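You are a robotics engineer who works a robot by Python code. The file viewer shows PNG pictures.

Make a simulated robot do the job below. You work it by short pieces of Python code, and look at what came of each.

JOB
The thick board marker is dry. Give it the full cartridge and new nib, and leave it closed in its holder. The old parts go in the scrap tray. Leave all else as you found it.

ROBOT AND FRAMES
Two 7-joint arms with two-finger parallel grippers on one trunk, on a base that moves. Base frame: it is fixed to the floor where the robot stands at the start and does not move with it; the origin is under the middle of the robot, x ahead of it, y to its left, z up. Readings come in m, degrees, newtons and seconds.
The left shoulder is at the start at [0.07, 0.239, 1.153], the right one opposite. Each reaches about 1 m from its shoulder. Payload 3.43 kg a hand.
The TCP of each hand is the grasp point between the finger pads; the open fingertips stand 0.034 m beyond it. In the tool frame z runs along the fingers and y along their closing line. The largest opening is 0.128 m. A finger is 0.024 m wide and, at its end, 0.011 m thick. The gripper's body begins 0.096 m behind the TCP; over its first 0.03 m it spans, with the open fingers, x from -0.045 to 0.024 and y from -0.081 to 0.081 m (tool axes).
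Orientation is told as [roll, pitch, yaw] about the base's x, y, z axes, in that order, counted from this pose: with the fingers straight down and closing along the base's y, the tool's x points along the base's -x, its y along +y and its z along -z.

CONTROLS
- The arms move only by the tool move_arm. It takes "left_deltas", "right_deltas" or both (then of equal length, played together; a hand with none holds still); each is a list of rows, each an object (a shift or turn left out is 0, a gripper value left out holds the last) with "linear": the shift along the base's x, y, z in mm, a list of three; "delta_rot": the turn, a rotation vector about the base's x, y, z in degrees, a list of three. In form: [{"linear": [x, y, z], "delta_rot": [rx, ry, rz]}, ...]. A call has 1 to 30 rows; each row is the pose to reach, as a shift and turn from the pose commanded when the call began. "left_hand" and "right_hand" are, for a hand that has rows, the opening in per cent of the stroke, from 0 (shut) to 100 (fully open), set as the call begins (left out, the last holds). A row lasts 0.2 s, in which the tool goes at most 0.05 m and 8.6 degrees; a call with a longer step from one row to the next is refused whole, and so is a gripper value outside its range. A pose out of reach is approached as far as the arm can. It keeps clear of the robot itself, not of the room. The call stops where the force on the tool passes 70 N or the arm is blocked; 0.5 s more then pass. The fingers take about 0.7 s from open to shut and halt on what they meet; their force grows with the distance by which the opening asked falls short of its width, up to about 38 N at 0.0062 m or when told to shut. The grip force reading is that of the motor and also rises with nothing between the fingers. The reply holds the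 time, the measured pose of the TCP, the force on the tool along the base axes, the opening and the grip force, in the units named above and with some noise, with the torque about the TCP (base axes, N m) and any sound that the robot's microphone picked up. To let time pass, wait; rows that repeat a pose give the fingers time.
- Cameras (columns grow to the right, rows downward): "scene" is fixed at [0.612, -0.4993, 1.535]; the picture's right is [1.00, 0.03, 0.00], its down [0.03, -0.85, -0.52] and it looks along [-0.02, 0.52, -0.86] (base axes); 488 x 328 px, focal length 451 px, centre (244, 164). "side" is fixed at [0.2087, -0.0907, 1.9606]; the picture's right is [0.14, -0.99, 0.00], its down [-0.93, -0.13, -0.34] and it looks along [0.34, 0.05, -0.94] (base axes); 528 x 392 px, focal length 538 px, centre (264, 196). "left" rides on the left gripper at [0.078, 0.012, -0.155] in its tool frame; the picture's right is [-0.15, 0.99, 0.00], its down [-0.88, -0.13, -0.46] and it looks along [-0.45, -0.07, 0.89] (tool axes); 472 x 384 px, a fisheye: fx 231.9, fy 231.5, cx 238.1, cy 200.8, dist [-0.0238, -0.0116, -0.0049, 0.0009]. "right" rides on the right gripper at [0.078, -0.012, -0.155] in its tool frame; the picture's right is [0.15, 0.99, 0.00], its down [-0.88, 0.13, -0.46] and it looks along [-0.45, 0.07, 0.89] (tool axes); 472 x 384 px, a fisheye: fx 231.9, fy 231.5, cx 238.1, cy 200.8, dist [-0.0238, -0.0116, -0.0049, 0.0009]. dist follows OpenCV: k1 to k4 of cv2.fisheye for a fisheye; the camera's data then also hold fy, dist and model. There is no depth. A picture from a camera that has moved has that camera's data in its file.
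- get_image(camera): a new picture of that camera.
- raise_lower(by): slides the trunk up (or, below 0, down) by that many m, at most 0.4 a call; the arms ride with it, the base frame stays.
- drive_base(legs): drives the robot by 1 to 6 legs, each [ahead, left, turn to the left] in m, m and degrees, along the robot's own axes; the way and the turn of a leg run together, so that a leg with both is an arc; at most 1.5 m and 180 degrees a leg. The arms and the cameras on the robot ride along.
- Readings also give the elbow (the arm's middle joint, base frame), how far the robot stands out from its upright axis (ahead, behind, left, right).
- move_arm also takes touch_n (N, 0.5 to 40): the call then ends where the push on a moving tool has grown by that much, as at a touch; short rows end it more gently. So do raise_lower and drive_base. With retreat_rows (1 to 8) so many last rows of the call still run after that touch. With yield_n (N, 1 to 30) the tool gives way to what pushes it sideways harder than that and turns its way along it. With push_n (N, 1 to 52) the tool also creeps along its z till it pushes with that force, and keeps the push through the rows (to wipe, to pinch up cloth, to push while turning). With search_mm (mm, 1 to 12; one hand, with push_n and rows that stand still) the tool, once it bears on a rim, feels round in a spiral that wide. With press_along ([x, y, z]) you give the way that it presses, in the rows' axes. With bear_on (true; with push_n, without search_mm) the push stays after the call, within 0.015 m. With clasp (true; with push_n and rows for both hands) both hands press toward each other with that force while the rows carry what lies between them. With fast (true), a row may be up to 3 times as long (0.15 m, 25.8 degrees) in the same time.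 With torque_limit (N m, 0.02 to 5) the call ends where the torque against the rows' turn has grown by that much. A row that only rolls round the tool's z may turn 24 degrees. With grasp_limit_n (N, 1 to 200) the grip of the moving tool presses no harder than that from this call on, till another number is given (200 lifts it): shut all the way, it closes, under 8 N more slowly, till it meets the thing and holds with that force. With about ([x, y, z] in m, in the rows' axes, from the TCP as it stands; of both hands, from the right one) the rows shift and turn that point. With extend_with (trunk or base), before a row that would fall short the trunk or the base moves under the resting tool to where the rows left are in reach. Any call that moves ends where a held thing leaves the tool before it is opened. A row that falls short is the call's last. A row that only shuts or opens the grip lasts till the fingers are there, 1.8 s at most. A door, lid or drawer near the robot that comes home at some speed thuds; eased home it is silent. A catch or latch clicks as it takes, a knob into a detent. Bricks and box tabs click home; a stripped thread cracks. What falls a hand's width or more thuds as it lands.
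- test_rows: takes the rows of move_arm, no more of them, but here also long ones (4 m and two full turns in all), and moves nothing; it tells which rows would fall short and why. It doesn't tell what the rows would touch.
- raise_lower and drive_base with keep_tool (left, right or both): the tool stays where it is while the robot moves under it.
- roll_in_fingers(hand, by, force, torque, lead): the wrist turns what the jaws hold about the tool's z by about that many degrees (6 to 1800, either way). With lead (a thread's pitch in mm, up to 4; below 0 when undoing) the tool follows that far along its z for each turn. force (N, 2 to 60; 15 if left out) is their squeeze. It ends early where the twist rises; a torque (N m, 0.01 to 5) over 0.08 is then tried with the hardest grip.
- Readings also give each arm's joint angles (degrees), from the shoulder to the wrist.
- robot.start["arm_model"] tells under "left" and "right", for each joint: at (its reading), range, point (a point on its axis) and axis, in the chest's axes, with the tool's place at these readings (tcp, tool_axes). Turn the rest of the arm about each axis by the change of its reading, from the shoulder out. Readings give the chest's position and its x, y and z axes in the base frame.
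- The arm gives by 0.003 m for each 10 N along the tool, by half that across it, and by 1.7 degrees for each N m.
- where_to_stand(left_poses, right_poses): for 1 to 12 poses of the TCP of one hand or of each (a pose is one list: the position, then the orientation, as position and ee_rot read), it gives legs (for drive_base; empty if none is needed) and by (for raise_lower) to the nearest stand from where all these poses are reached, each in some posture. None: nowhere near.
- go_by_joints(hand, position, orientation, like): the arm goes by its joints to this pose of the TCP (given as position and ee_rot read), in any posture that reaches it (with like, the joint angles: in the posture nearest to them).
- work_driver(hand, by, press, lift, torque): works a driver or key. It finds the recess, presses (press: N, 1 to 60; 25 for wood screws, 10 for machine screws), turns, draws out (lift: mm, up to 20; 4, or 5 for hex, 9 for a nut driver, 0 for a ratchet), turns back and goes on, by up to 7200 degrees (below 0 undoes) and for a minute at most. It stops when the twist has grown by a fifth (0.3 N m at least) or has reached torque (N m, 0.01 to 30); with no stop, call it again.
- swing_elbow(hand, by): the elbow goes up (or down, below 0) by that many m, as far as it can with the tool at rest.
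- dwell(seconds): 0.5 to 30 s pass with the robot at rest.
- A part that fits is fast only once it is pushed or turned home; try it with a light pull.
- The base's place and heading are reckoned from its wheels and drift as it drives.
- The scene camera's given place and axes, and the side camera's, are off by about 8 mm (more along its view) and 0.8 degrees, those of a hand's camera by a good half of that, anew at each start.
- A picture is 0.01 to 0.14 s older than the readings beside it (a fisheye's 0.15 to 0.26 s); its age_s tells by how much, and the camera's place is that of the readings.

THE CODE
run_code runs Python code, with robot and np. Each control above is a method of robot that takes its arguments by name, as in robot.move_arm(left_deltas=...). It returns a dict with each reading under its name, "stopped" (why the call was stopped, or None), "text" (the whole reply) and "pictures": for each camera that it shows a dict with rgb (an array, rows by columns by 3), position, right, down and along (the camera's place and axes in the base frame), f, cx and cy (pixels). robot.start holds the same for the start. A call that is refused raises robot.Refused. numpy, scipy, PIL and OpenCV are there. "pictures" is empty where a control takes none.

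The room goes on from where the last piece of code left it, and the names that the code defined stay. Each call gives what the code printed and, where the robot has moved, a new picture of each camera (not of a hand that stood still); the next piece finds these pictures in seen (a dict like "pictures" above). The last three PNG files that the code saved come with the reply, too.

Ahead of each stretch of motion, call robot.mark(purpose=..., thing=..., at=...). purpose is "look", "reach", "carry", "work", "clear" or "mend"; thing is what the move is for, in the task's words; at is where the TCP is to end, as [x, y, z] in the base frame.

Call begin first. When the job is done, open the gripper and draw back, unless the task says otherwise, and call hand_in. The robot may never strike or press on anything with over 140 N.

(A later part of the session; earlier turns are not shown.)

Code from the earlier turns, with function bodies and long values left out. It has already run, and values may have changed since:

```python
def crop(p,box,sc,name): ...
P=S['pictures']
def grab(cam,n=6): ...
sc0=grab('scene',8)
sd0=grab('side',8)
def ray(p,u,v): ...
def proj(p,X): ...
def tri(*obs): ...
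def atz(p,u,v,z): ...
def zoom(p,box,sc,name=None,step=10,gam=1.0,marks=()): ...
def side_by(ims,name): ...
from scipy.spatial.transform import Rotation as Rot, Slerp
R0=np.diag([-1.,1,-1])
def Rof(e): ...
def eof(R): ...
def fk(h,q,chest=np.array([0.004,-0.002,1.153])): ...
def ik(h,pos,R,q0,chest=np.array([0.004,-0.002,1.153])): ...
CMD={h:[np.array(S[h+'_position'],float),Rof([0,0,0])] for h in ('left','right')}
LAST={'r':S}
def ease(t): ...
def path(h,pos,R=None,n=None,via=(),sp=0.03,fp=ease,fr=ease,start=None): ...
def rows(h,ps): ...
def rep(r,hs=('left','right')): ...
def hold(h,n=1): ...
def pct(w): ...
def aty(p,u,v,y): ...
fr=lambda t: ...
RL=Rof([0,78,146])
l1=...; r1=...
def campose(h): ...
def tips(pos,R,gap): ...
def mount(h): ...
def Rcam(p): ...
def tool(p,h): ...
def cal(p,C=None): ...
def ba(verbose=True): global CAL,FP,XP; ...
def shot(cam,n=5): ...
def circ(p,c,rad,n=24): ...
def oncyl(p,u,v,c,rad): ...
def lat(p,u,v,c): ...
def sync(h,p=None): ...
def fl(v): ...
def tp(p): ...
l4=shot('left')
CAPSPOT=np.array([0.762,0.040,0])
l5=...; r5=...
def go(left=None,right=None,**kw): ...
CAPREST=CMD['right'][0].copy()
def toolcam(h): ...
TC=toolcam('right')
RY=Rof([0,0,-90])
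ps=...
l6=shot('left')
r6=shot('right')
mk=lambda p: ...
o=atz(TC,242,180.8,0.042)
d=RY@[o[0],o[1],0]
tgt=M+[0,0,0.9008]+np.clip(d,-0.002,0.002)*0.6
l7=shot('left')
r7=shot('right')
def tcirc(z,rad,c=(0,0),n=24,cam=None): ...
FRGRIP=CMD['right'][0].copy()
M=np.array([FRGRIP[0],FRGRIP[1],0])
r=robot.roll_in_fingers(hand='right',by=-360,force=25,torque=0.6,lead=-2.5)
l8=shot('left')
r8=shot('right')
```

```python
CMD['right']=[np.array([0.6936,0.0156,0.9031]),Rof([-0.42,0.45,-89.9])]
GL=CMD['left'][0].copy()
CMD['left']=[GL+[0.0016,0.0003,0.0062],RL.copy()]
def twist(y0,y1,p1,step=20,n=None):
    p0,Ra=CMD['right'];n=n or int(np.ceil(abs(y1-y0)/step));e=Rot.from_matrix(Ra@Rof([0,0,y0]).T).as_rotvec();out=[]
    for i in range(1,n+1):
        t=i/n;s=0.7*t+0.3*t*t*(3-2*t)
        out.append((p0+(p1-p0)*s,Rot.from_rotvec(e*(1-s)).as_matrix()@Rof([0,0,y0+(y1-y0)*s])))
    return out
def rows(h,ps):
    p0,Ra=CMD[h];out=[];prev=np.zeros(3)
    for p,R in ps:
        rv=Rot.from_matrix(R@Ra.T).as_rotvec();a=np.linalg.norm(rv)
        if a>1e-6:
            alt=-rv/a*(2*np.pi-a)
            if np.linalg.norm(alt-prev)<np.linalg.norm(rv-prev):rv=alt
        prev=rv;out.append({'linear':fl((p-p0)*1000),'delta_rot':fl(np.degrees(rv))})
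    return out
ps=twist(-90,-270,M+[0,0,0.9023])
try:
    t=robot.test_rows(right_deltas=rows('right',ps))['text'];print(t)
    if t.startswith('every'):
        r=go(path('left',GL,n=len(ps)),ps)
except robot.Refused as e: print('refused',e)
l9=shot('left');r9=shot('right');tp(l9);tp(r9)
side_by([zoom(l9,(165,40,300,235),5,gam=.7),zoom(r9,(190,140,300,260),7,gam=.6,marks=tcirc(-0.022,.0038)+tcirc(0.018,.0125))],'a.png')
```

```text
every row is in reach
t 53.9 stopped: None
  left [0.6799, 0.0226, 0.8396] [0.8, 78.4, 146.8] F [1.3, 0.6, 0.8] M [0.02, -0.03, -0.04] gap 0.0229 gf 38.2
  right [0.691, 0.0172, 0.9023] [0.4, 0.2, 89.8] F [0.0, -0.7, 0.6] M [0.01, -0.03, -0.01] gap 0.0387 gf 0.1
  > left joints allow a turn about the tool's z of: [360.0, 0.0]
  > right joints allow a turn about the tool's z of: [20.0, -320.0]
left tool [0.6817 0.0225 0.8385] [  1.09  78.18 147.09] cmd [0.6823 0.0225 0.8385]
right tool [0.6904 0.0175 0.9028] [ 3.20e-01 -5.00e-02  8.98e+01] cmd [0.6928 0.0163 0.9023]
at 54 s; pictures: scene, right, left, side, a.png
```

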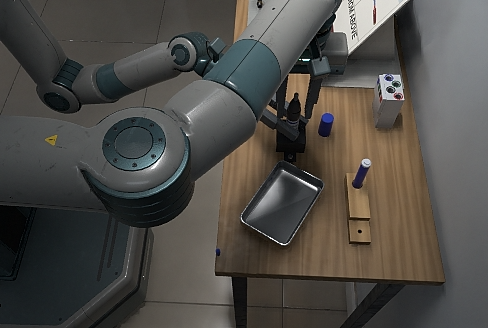

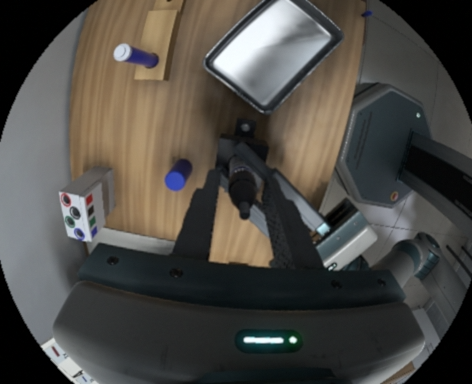

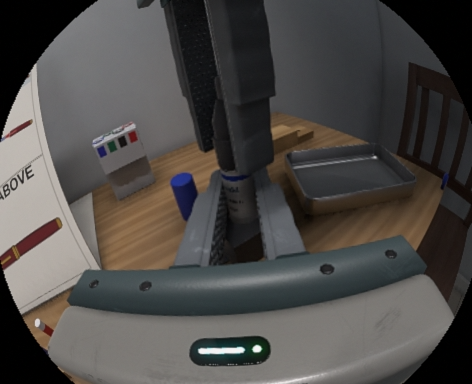

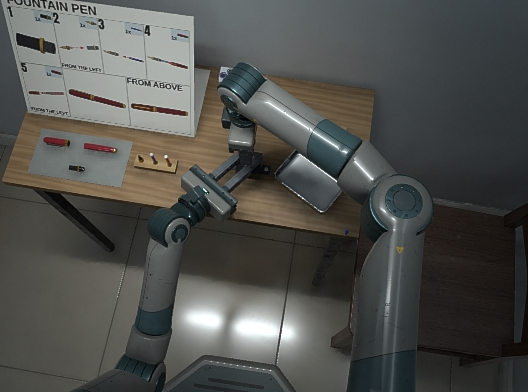

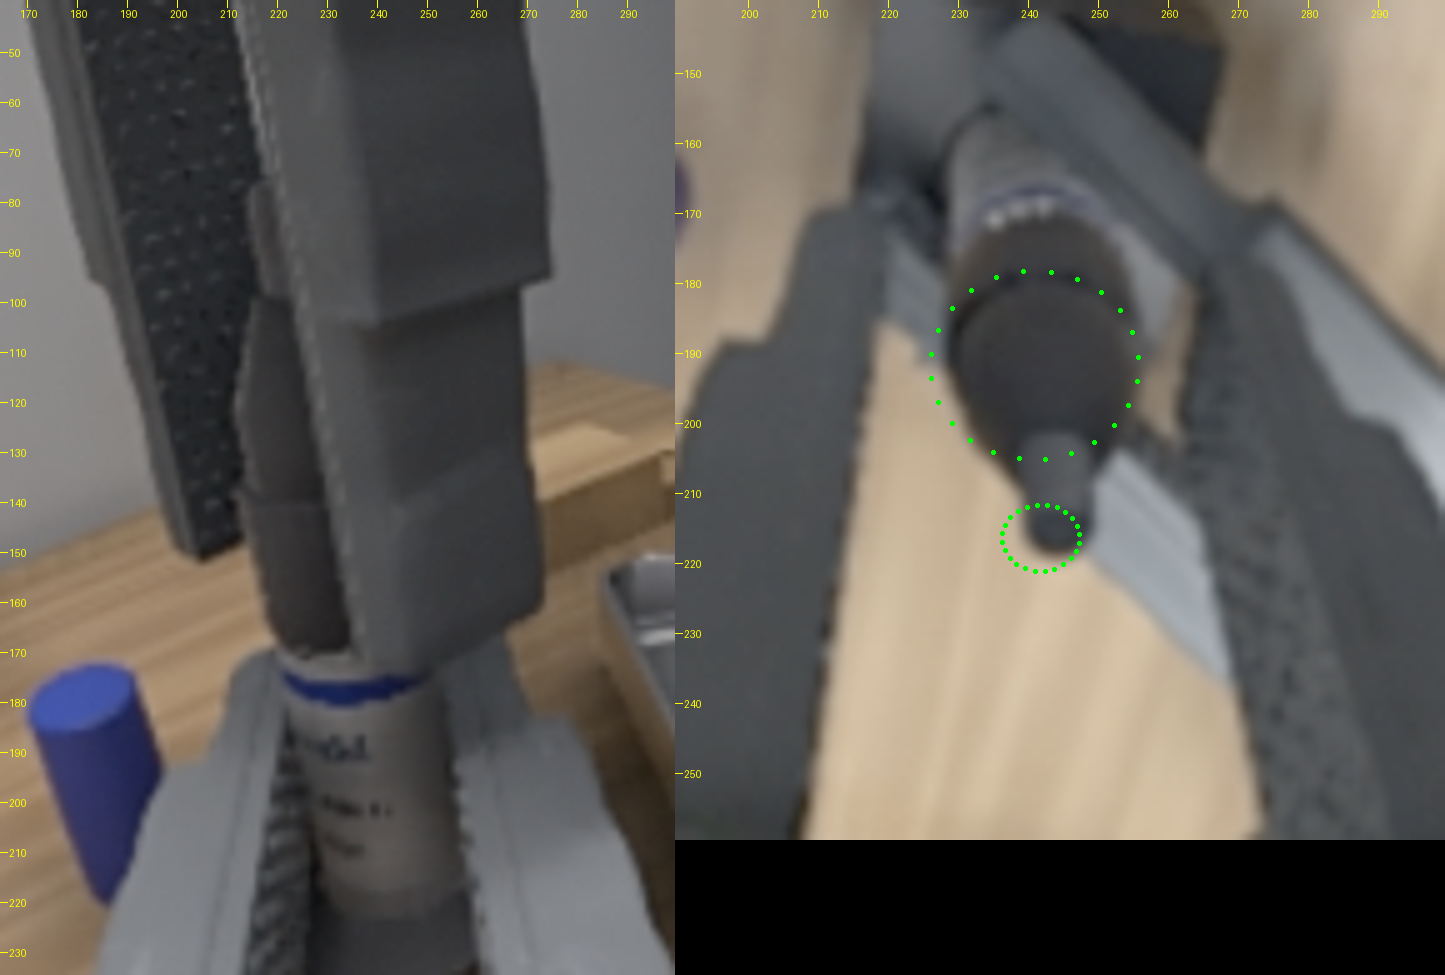

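```python
M=M+[-0.0007,-0.0008,0]
CMD['right'][1]=Rof([0.3,0,89.8])
r=go(right=hold('right')+twist(-270,0,M+[0,0,0.9023+0.0011+0.0015]),right_hand=0,grasp_limit_n=25,torque_limit=0.6)
l10=shot('left');r10=shot('right');tp(l10);tp(r10)
def view(l,rr):side_by([zoom(l,(165,40,300,235),5,gam=.7),zoom(rr,(190,140,300,260),7,gam=.6,marks=tcirc(-0.022,.0038)+tcirc(0.018,.0125))],'a.png')
view(l10,r10)
```

```text
t 58.2 stopped: None
  left [0.6795, 0.0231, 0.8397] [0.4, 78.7, 146.4] F [-0.2, 1.6, 2.4] M [0.01, -0.18, 0.02] gap 0.0229 gf 38.2
  right [0.6915, 0.0166, 0.9033] [0.0, 0.0, 0.5] F [2.4, -0.7, -1.5] M [0.02, -0.12, -0.03] gap 0.0249 gf 22.2
  > right joints allow a turn about the tool's z of: [290.0, -50.0]
left tool [0.6818 0.024  0.8388] [  0.28  78.4  146.29] cmd [0.6823 0.0225 0.8385]
right tool [0.6913 0.0151 0.9038] [ 0.04 -0.17  0.47] cmd [0.6921 0.0155 0.9049]
at 58 s; pictures: scene, right, side, a.png
```

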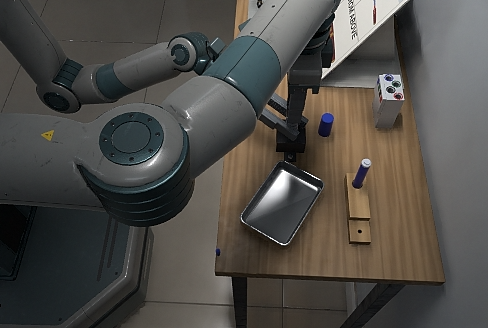

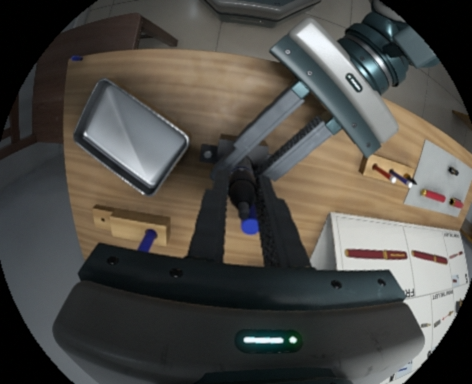

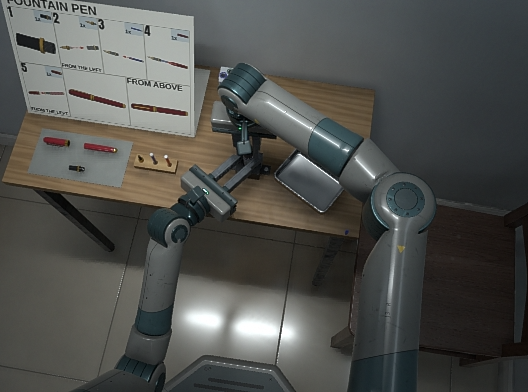

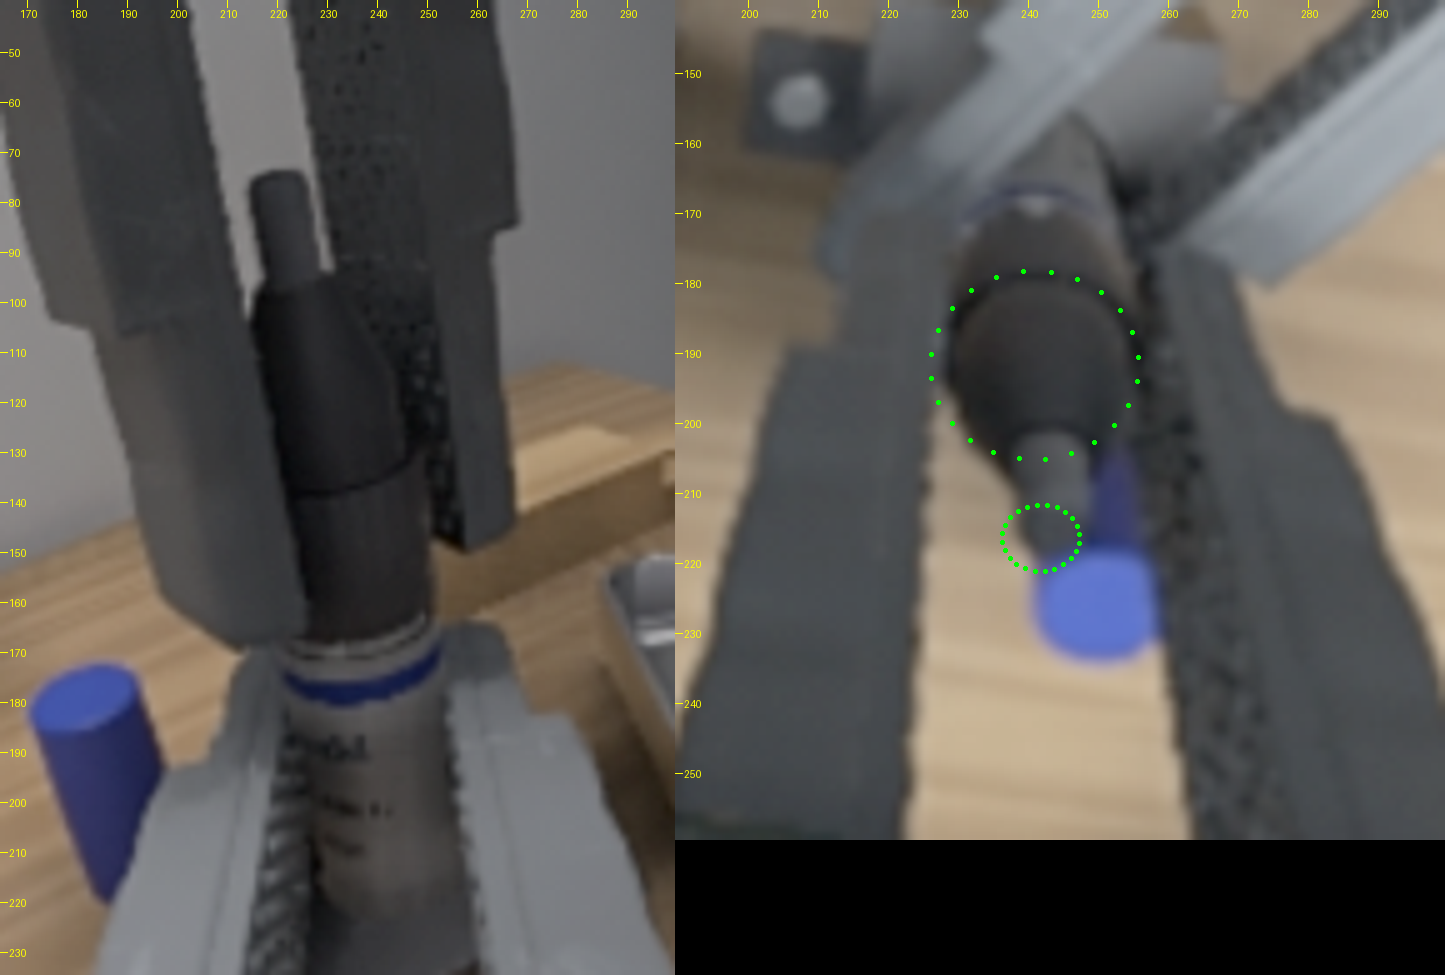

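```python
M=np.array([0.6917,0.0152,0]);TURNS=1.75
def unscrew_stroke(bias=0.0022):
    global TURNS
    z=0.9008+TURNS*0.0015
    r=go(right=hold('right')+twist(0,-270,M+[0,0,z]),right_hand=pct(0.036))
    if r['stopped']:return r
    r=go(right=hold('right')+twist(-270,0,M+[0,0,z+0.0011+bias]),right_hand=0,torque_limit=0.6);TURNS+=0.75
    return r
r=unscrew_stroke()
l11=shot('left');r11=shot('right');tp(l11);tp(r11);view(l11,r11)
```

```text
t 62.0 stopped: None
  left [0.6799, 0.0227, 0.8395] [0.8, 78.2, 146.8] F [-0.4, 0.6, 0.7] M [0.02, -0.01, 0.01] gap 0.0229 gf 37.8
  right [0.6912, 0.0162, 0.9033] [-0.1, 0.2, 90.2] F [-0.1, -0.1, 0.1] M [0.0, -0.02, 0.04] gap 0.0358 gf 0.0
  > right joints allow a turn about the tool's z of: [20.0, -320.0]
t 66.0 stopped: None
  left [0.6808, 0.0228, 0.8388] [0.3, 78.6, 146.4] F [0.0, 0.5, 2.6] M [0.03, -0.16, 0.02] gap 0.0229 gf 38.1
  right [0.6898, 0.0179, 0.9046] [-0.2, -0.1, 0.5] F [2.1, -1.7, -3.8] M [0.02, -0.09, 0.0] gap 0.0245 gf 21.7
  > right joints allow a turn about the tool's z of: [290.0, -50.0]
left tool [0.6819 0.0238 0.8392] [  0.31  78.4  146.31] cmd [0.6823 0.0225 0.8385]
right tool [0.6906 0.0152 0.9049] [-0.21 -0.22  0.38] cmd [0.6917 0.0152 0.9067]
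at 66 s; pictures: scene, side, a.png
```

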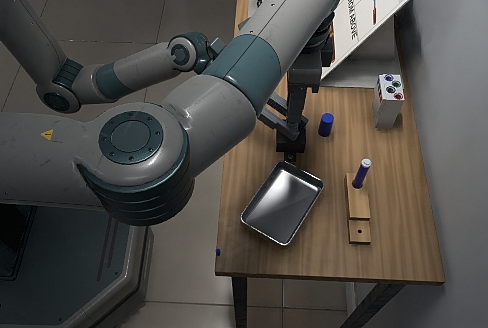

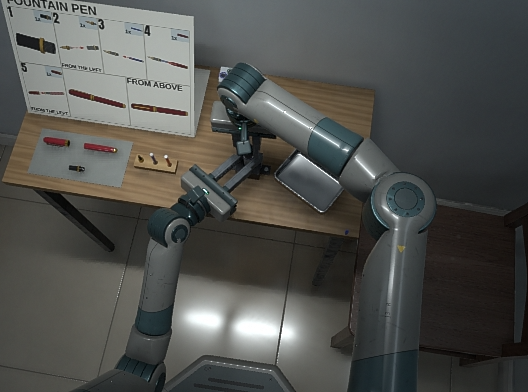

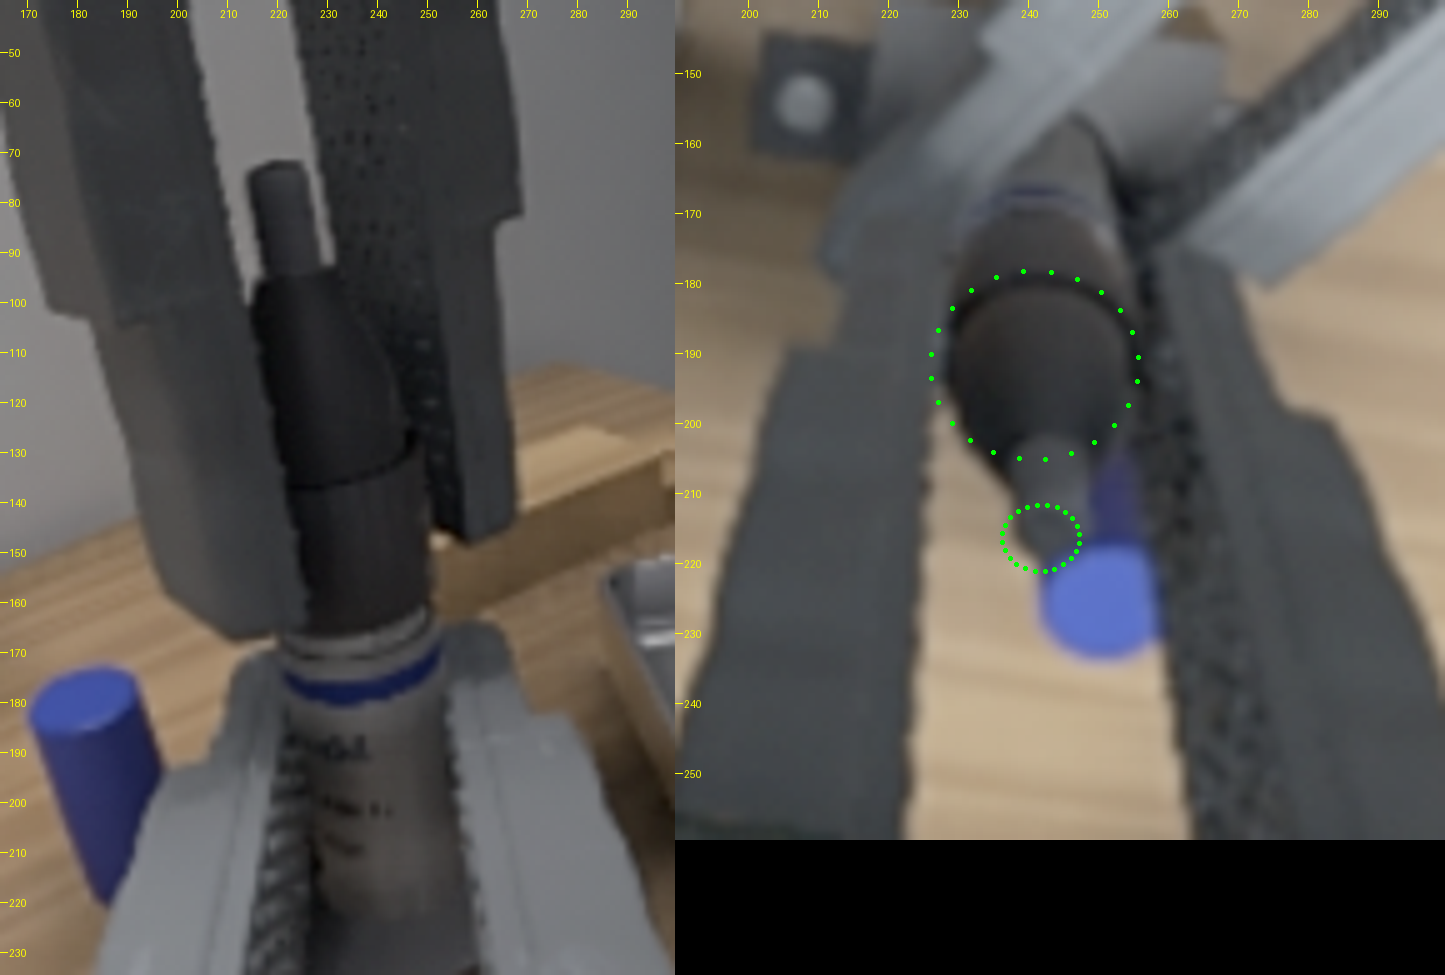

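```python
M=np.array([0.6920,0.0145,0])
r=unscrew_stroke()
l12=shot('left');r12=shot('right');tp(l12);tp(r12);view(l12,r12)
```

```text
t 69.9 stopped: None
  left [0.6815, 0.0234, 0.8396] [0.9, 78.3, 146.8] F [0.5, 0.8, 1.3] M [0.01, -0.02, 0.0] gap 0.0229 gf 38.5
  right [0.6901, 0.0163, 0.9044] [-0.1, 0.2, 90.1] F [1.0, -0.4, 0.2] M [-0.02, -0.01, -0.02] gap 0.0356 gf 0.1
  > right joints allow a turn about the tool's z of: [20.0, -320.0]
t 73.9 stopped: None
  left [0.6816, 0.0232, 0.8396] [1.0, 78.5, 146.9] F [-0.3, 0.2, 1.3] M [0.05, -0.02, 0.02] gap 0.0229 gf 37.6
  right [0.6898, 0.0161, 0.9071] [-0.1, 0.3, 0.2] F [-0.9, 0.8, -0.5] M [-0.07, -0.07, 0.05] gap 0.0248 gf 22.0
  > right joints allow a turn about the tool's z of: [290.0, -50.0]
left tool [0.6811 0.0229 0.8381] [  1.35  78.3  147.28] cmd [0.6823 0.0225 0.8385]
right tool [0.6903 0.0149 0.9078] [-0.05  0.35  0.16] cmd [0.692  0.0145 0.9078]
at 74 s; pictures: scene, side, a.png
```

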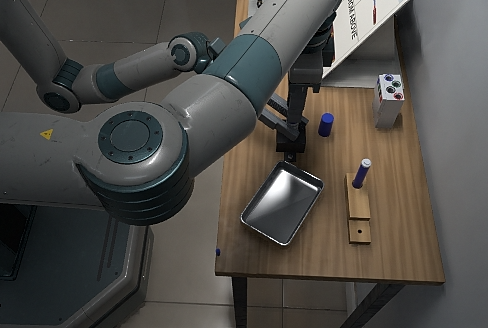

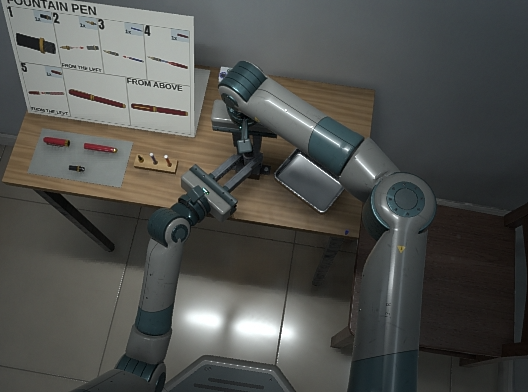

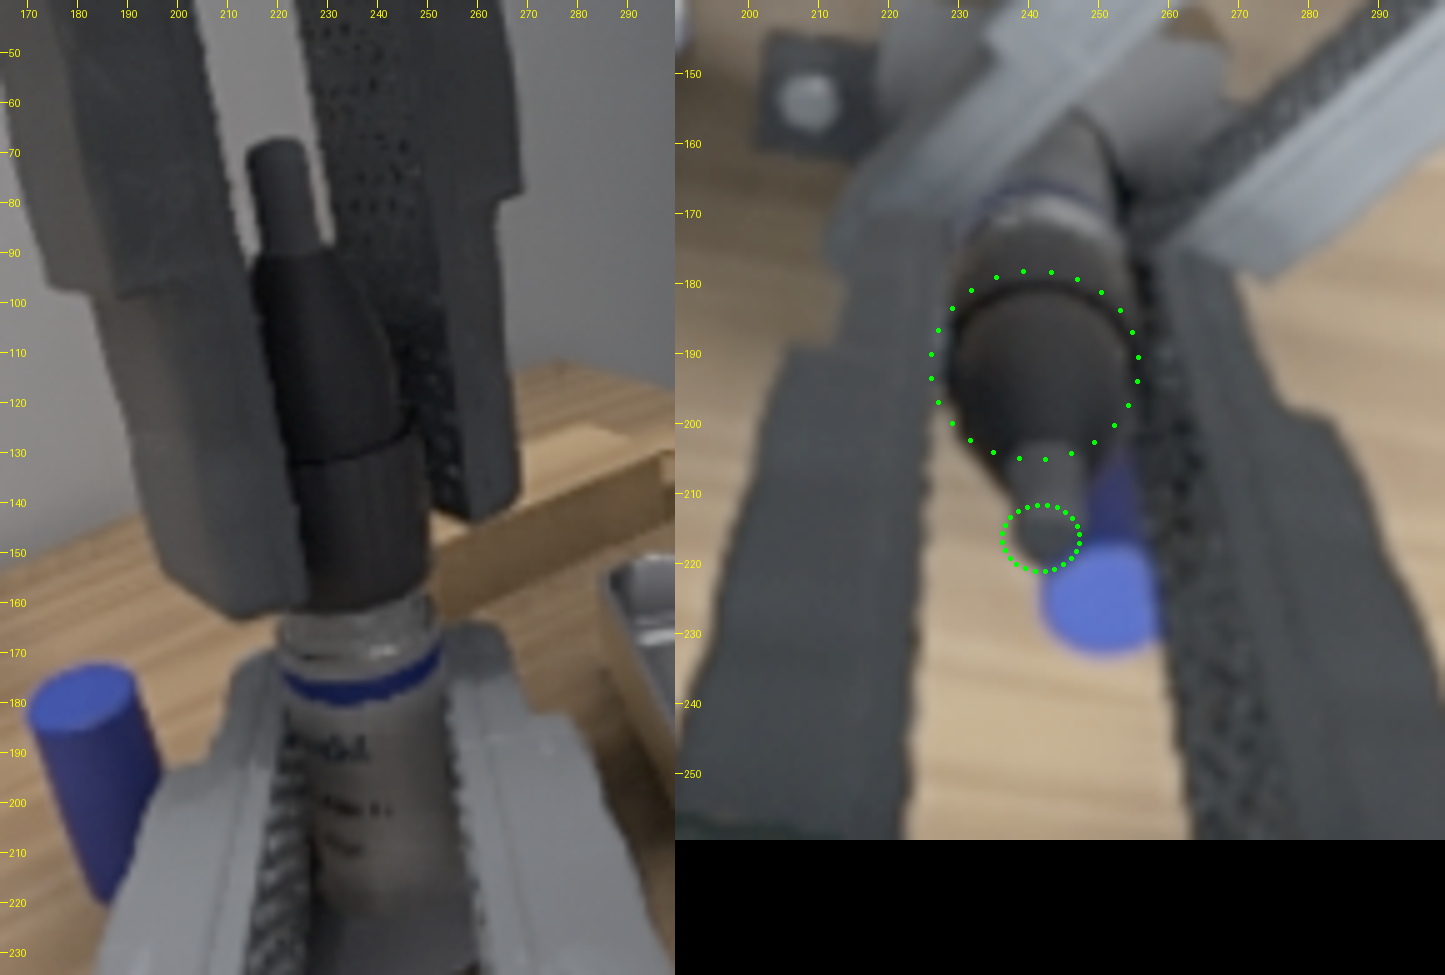

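```python
FRFREE=CMD['right'][0].copy()
robot.mark(purpose='carry',thing="marker's front section: lift off and stand on the table",at=[0.765,-0.03,0.82])
r=go(right=path('right',M+[0,0,0.945],n=5),touch_n=8)
l13=shot('left');r13=shot('right');tp(l13);tp(r13)
side_by([zoom(l13,(175,70,290,200),8,gam=.7),zoom(r13,(210,130,280,230),7,gam=.6)],'a.png')
```

```text
t 75.8 stopped: None
  left [0.6815, 0.0233, 0.8396] [1.0, 78.5, 146.9] F [0.7, 0.1, 1.5] M [0.02, -0.03, -0.02] gap 0.0229 gf 37.9
  right [0.6891, 0.0143, 0.9451] [-0.2, 0.3, 0.2] F [0.0, 0.4, 0.2] M [0.01, -0.02, -0.01] gap 0.0247 gf 21.6
  > right joints allow a turn about the tool's z of: [290.0, -50.0]
left tool [0.681  0.023  0.8382] [  1.41  78.31 147.35] cmd [0.6823 0.0225 0.8385]
right tool [0.6923 0.0144 0.945 ] [-0.07  0.18  0.17] cmd [0.692  0.0145 0.945 ]
at 76 s; pictures: scene, right, side, a.png
```

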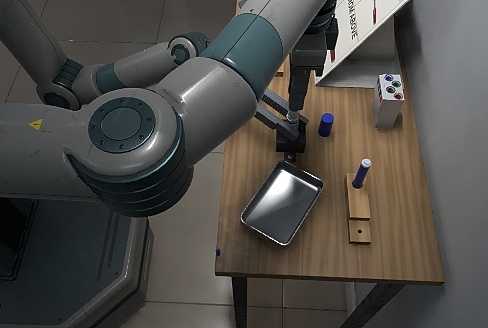

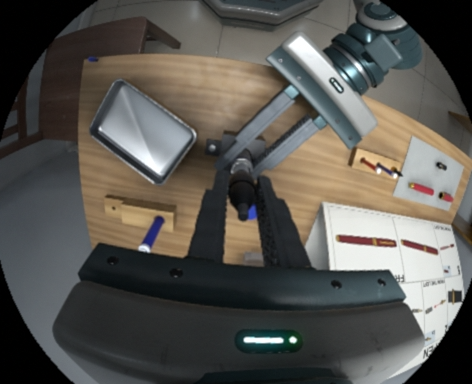

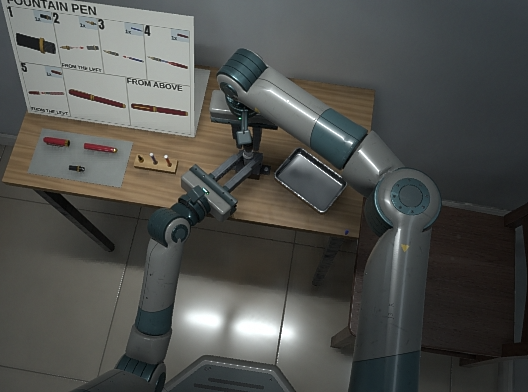

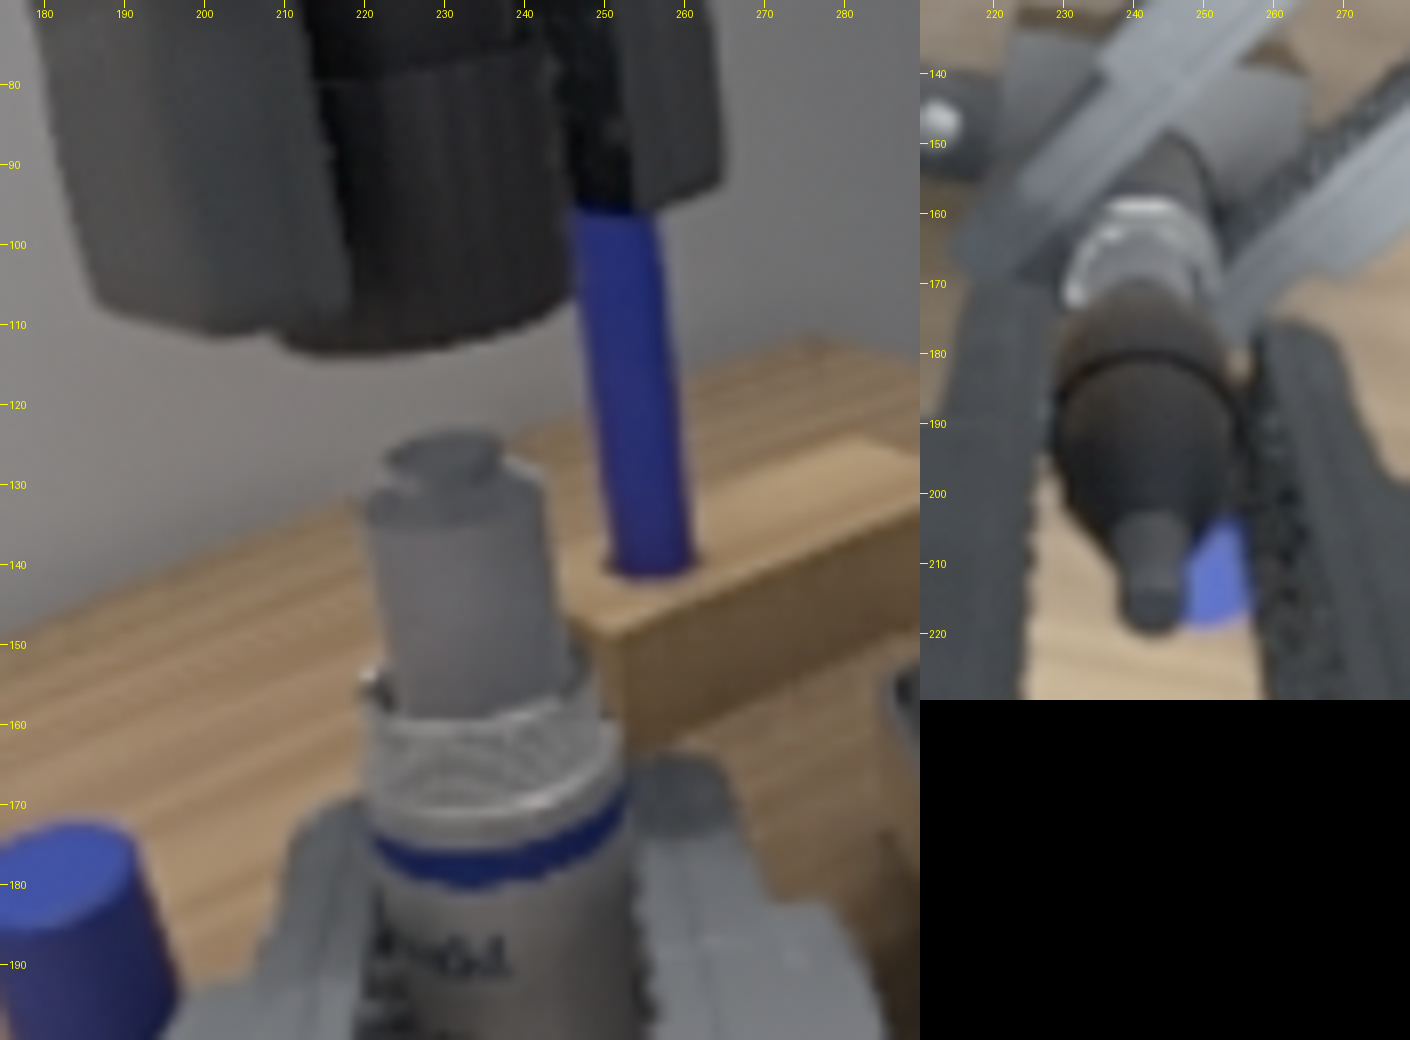

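```python
MA=np.array([0.6915,0.0158,0])
print('front bottom',oncyl(l13,228,113.3,MA,.0128),'neck top',oncyl(l13,235,159,MA,.0105),'shoulder',oncyl(l13,237,170.6,MA,.012),'cart shoulder',oncyl(l13,231,131.8,MA,.0078),lat(l13,230,125.6,MA),'cart edges',lat(l13,221.3,143,MA),lat(l13,244,140,MA))
FRSPOT=np.array([0.765,-0.030,0])
r=go(right=path('right',FRSPOT+[0,0,0.826],n=7,via=[FRSPOT+[0,0,0.955],FRSPOT+[0,0,0.94]]))
r=go(right=path('right',FRSPOT+[0,0,0.813],n=8,fp=lambda t:t),touch_n=2.5)
l14=shot('left');r14=shot('right');tp(l14);tp(r14)
side_by([zoom(l14,(175,100,290,200),7,gam=.7),zoom(r14,(210,70,360,230),5,gam=.6)],'a.png')
```

```text
front bottom 0.9014 neck top 0.8685 shoulder 0.8602 cart shoulder 0.8872 (0.71, 0.8888) cart edges (-7.15, 0.8773) (8.56, 0.8768)
t 77.8 stopped: None
  left [0.6815, 0.0233, 0.8396] [0.8, 78.4, 146.7] F [-0.3, 0.4, 1.8] M [0.02, -0.06, 0.02] gap 0.0229 gf 37.9
  right [0.765, -0.0296, 0.8261] [-0.1, 0.3, 0.2] F [-0.1, 0.5, -0.3] M [-0.01, 0.01, 0.0] gap 0.0247 gf 21.7
  > right joints allow a turn about the tool's z of: [310.0, -30.0]
t 79.6 stopped: stopped in row 6 (right hand): the force on the tool changed by as much as was asked; the commanded pose now lies on the row's line, as far along as the tool got
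  left [0.6815, 0.0234, 0.8396] [0.9, 78.4, 146.8] F [0.5, 0.5, 0.9] M [0.02, -0.02, -0.01] gap 0.0229 gf 38.2
  right [0.7647, -0.028, 0.8196] [0.0, 0.4, 0.2] F [0.1, 0.1, 1.4] M [-0.01, -0.02, 0.03] gap 0.0247 gf 21.8
  > right joints allow a turn about the tool's z of: [310.0, -30.0]
  > stopped in row 6 (right hand): the force on the tool changed by as much as was asked; the commanded pose now lies on the row's line, as far along as the tool got
left tool [0.681  0.023  0.8382] [  1.31  78.28 147.26] cmd [0.6823 0.0225 0.8385]
right tool [ 0.765  -0.0286  0.8207] [-0.09  0.14  0.16] cmd [ 0.765  -0.03    0.8196]
at 80 s; pictures: scene, right, side, a.png
```

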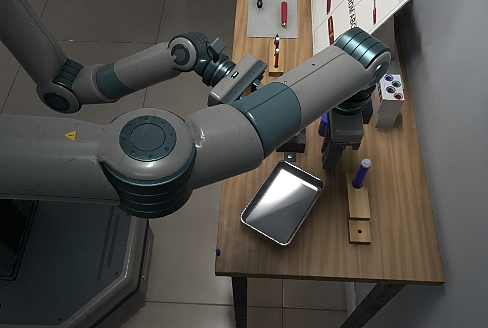

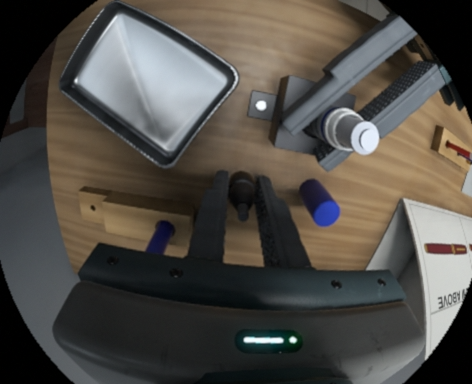

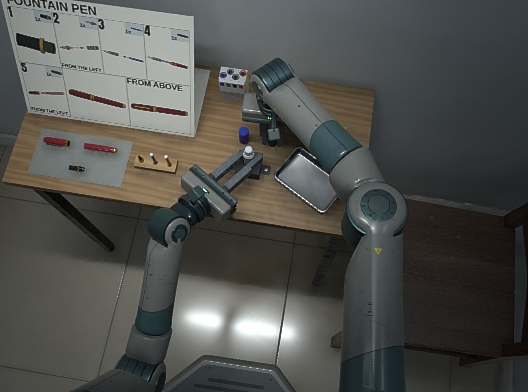

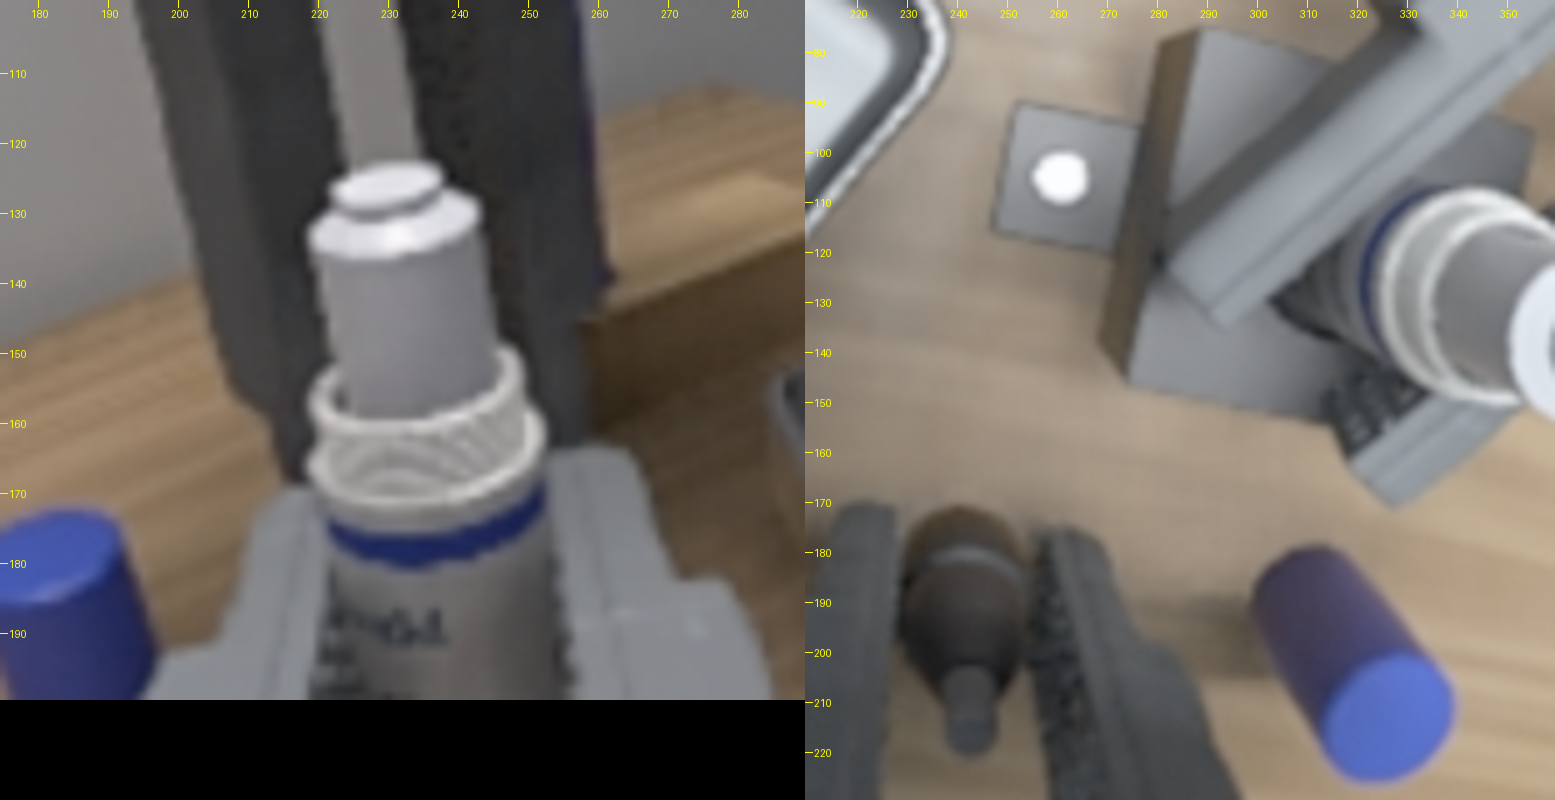

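```python
FRREST=CMD['right'][0].copy()
TRC=np.array([0.673,-0.1335,0]);ta=np.radians(57.7);TU=np.array([np.cos(ta),np.sin(ta),0]);TV=np.array([-TU[1],TU[0],0])
def rect(a,b,z):
    pts=[]
    for s in np.linspace(-1,1,9):pts+=[TRC+a*s*TU+b*TV,TRC+a*s*TU-b*TV,TRC+a*TU+b*s*TV,TRC-a*TU+b*s*TV]
    return [p+[0,0,z] for p in pts]
mk=lambda p:[proj(cal(p),x) for x in rect(0.073,0.05,0.801)]
side_by([zoom(l13,(275,135,460,220),4.5,gam=.7,marks=mk(l13),step=20),zoom(r14,(50,0,250,180),3.3,marks=mk(r14),step=20)],'a.png')
print('old cart top',tri((cal(r14),369,139),(cal(l14),229.7,125.8)))
print('new cart top',tri((cal(r5),68.5,263.5),(cal(r9),121.5,52),(cal(l4),249.8,86.3),(cal(r1),156.3,227)))
print('nib',tri((cal(r10),76.5,58.5),(cal(r9),368,13.5),(cal(l1),412.3,164),(cal(r1),108.7,61.5),(cal(sc0),217.4,250.3),(cal(sd0),346.7,231)))
az=np.radians(72);U=np.array([np.cos(az),np.sin(az),0]);AX=np.cross([0,0,-1.],U)
def tilt(deg):return Rot.from_rotvec(AX*np.radians(deg)).as_matrix()@Rof([0,0,72-180])
Rg=tilt(-24);print(Rg[:,2],Rg[:,0],tilt(54)[:,2],tilt(54)[:,0])
MC=np.array([0.6922,0.0147,0])
tipg=MC+[0,0,0.8755];pg=tipg-0.0345*Rg[:,2]
def by_tip(ps):return [(p-0.0345*R[:,2],R) for p,R in ps]
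def tipstart():return (CMD['right'][0]+0.0345*CMD['right'][1][:,2],CMD['right'][1])
ps1=by_tip(path('right',tipg+[0,0,0.03],Rg,n=18,via=[FRSPOT+[0,0,0.93],FRSPOT+[0,0,0.95],tipg+[0,0,0.08]],fr=lambda t:np.clip((t-0.22)/0.78,0,1),fp=lambda t:0.5*t+0.5*np.sin(t*np.pi/2),start=tipstart()))
print([( (p+0.0345*R[:,2]).round(3).tolist(),round(np.degrees(Rot.from_matrix(R@R0.T).magnitude()))) for p,R in ps1])
lay=TRC-0.03*U+[0,0,0.81]
print(robot.test_rows(right_deltas=rows('right',ps1+[(pg,Rg),(pg+[0,0,0.11],Rg)]+by_tip([(lay+[0,0.05,0.13],tilt(15)),(lay+[0,0,0.05],tilt(54)),(lay,tilt(54))])))['text'])
```

```text
old cart top (array([0.6912, 0.0159, 0.889 ]), [0.0004, 0.0004])
new cart top (array([ 0.8064, -0.0924,  0.8837]), [0.0029, 0.0027, 0.0014, 0.0018])
nib (array([ 0.5624, -0.2247,  0.7981]), [0.0047, 0.0062, 0.0022, 0.0012, 0.002, 0.0017])
[-0.12568853 -0.38682953 -0.91354546] [ 0.28230107  0.86883336 -0.40673664] [ 0.25        0.76942088 -0.58778525] [0.18163563 0.55901699 0.80901699]
[([0.765, -0.03, 0.802], 0), ([0.765, -0.03, 0.818], 0), ([0.765, -0.03, 0.835], 0), ([0.764, -0.03, 0.851], 0), ([0.764, -0.029, 0.867], 8), ([0.762, -0.028, 0.882], 16), ([0.76, -0.027, 0.897], 24), ([0.756, -0.025, 0.911], 32), ([0.751, -0.021, 0.924], 39), ([0.743, -0.016, 0.933], 47), ([0.733, -0.01, 0.938], 55), ([0.723, -0.004, 0.939], 63), ([0.713, 0.002, 0.937], 71), ([0.705, 0.007, 0.933], 79), ([0.699, 0.011, 0.927], 86), ([0.695, 0.013, 0.92], 94), ([0.693, 0.014, 0.912], 102), ([0.692, 0.015, 0.906], 110)]
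every row is in reach
at 80 s; pictures: scene, side, a.png
```

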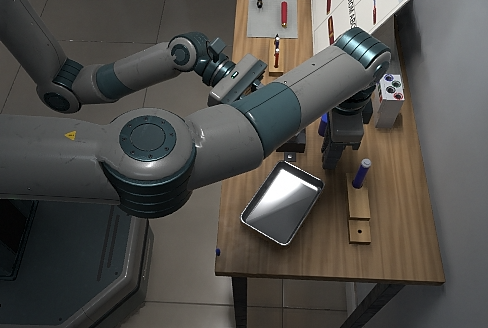

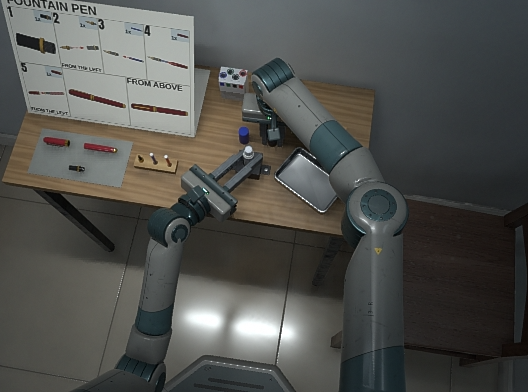

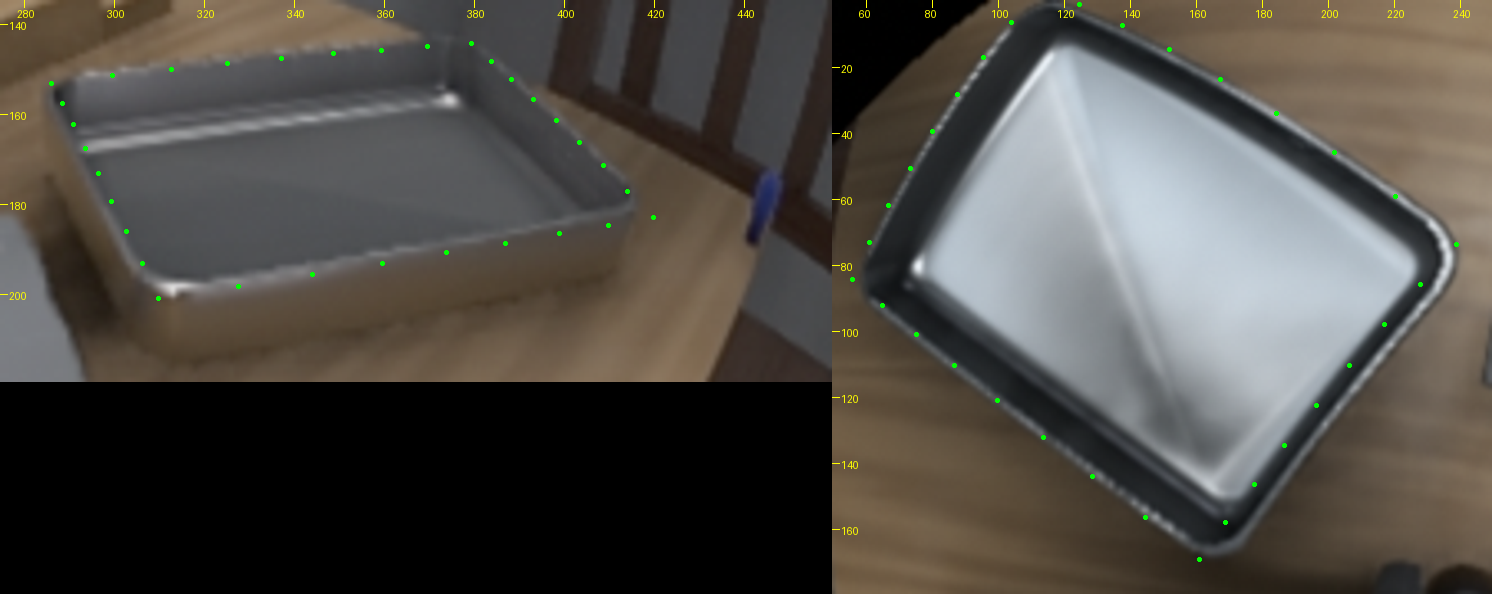

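```python
TRC=np.array([0.675,-0.1315,0])
robot.mark(purpose='reach',thing='old cartridge',at=fl(pg))
r=go(right=hold('right')+ps1,right_hand=pct(0.037))
l15=shot('left');r15=shot('right');tp(l15);a,b=tp(r15)
ct=np.array([0.6914,0.0156,0.889])
mk=lambda p:circ(p,ct,0.005)+[proj(cal(p),x) for x in tips(a,b,0.037).values()]
side_by([zoom(l15,(165,60,290,200),6,gam=.7,marks=mk(l15)),zoom(r15,(200,130,290,230),7,gam=.6,marks=mk(r15))],'a.png')
```

```text
t 84.2 stopped: None
  left [0.6814, 0.0238, 0.8397] [1.2, 78.3, 147.2] F [-0.1, 0.8, 0.3] M [-0.03, 0.01, 0.04] gap 0.0229 gf 38.3
  right [0.6962, 0.0294, 0.9369] [-0.5, -23.7, -107.6] F [0.4, -0.4, -0.2] M [-0.04, -0.04, 0.03] gap 0.0367 gf 0.0
  > right joints allow a turn about the tool's z of: [190.0, -140.0]
left tool [0.6814 0.0224 0.8389] [  1.46  78.23 147.37] cmd [0.6823 0.0225 0.8385]
right tool [0.6952 0.0282 0.9376] [  -0.32  -23.9  -107.65] cmd [0.6965 0.028  0.937 ]
at 84 s; pictures: scene, right, side, a.png
```

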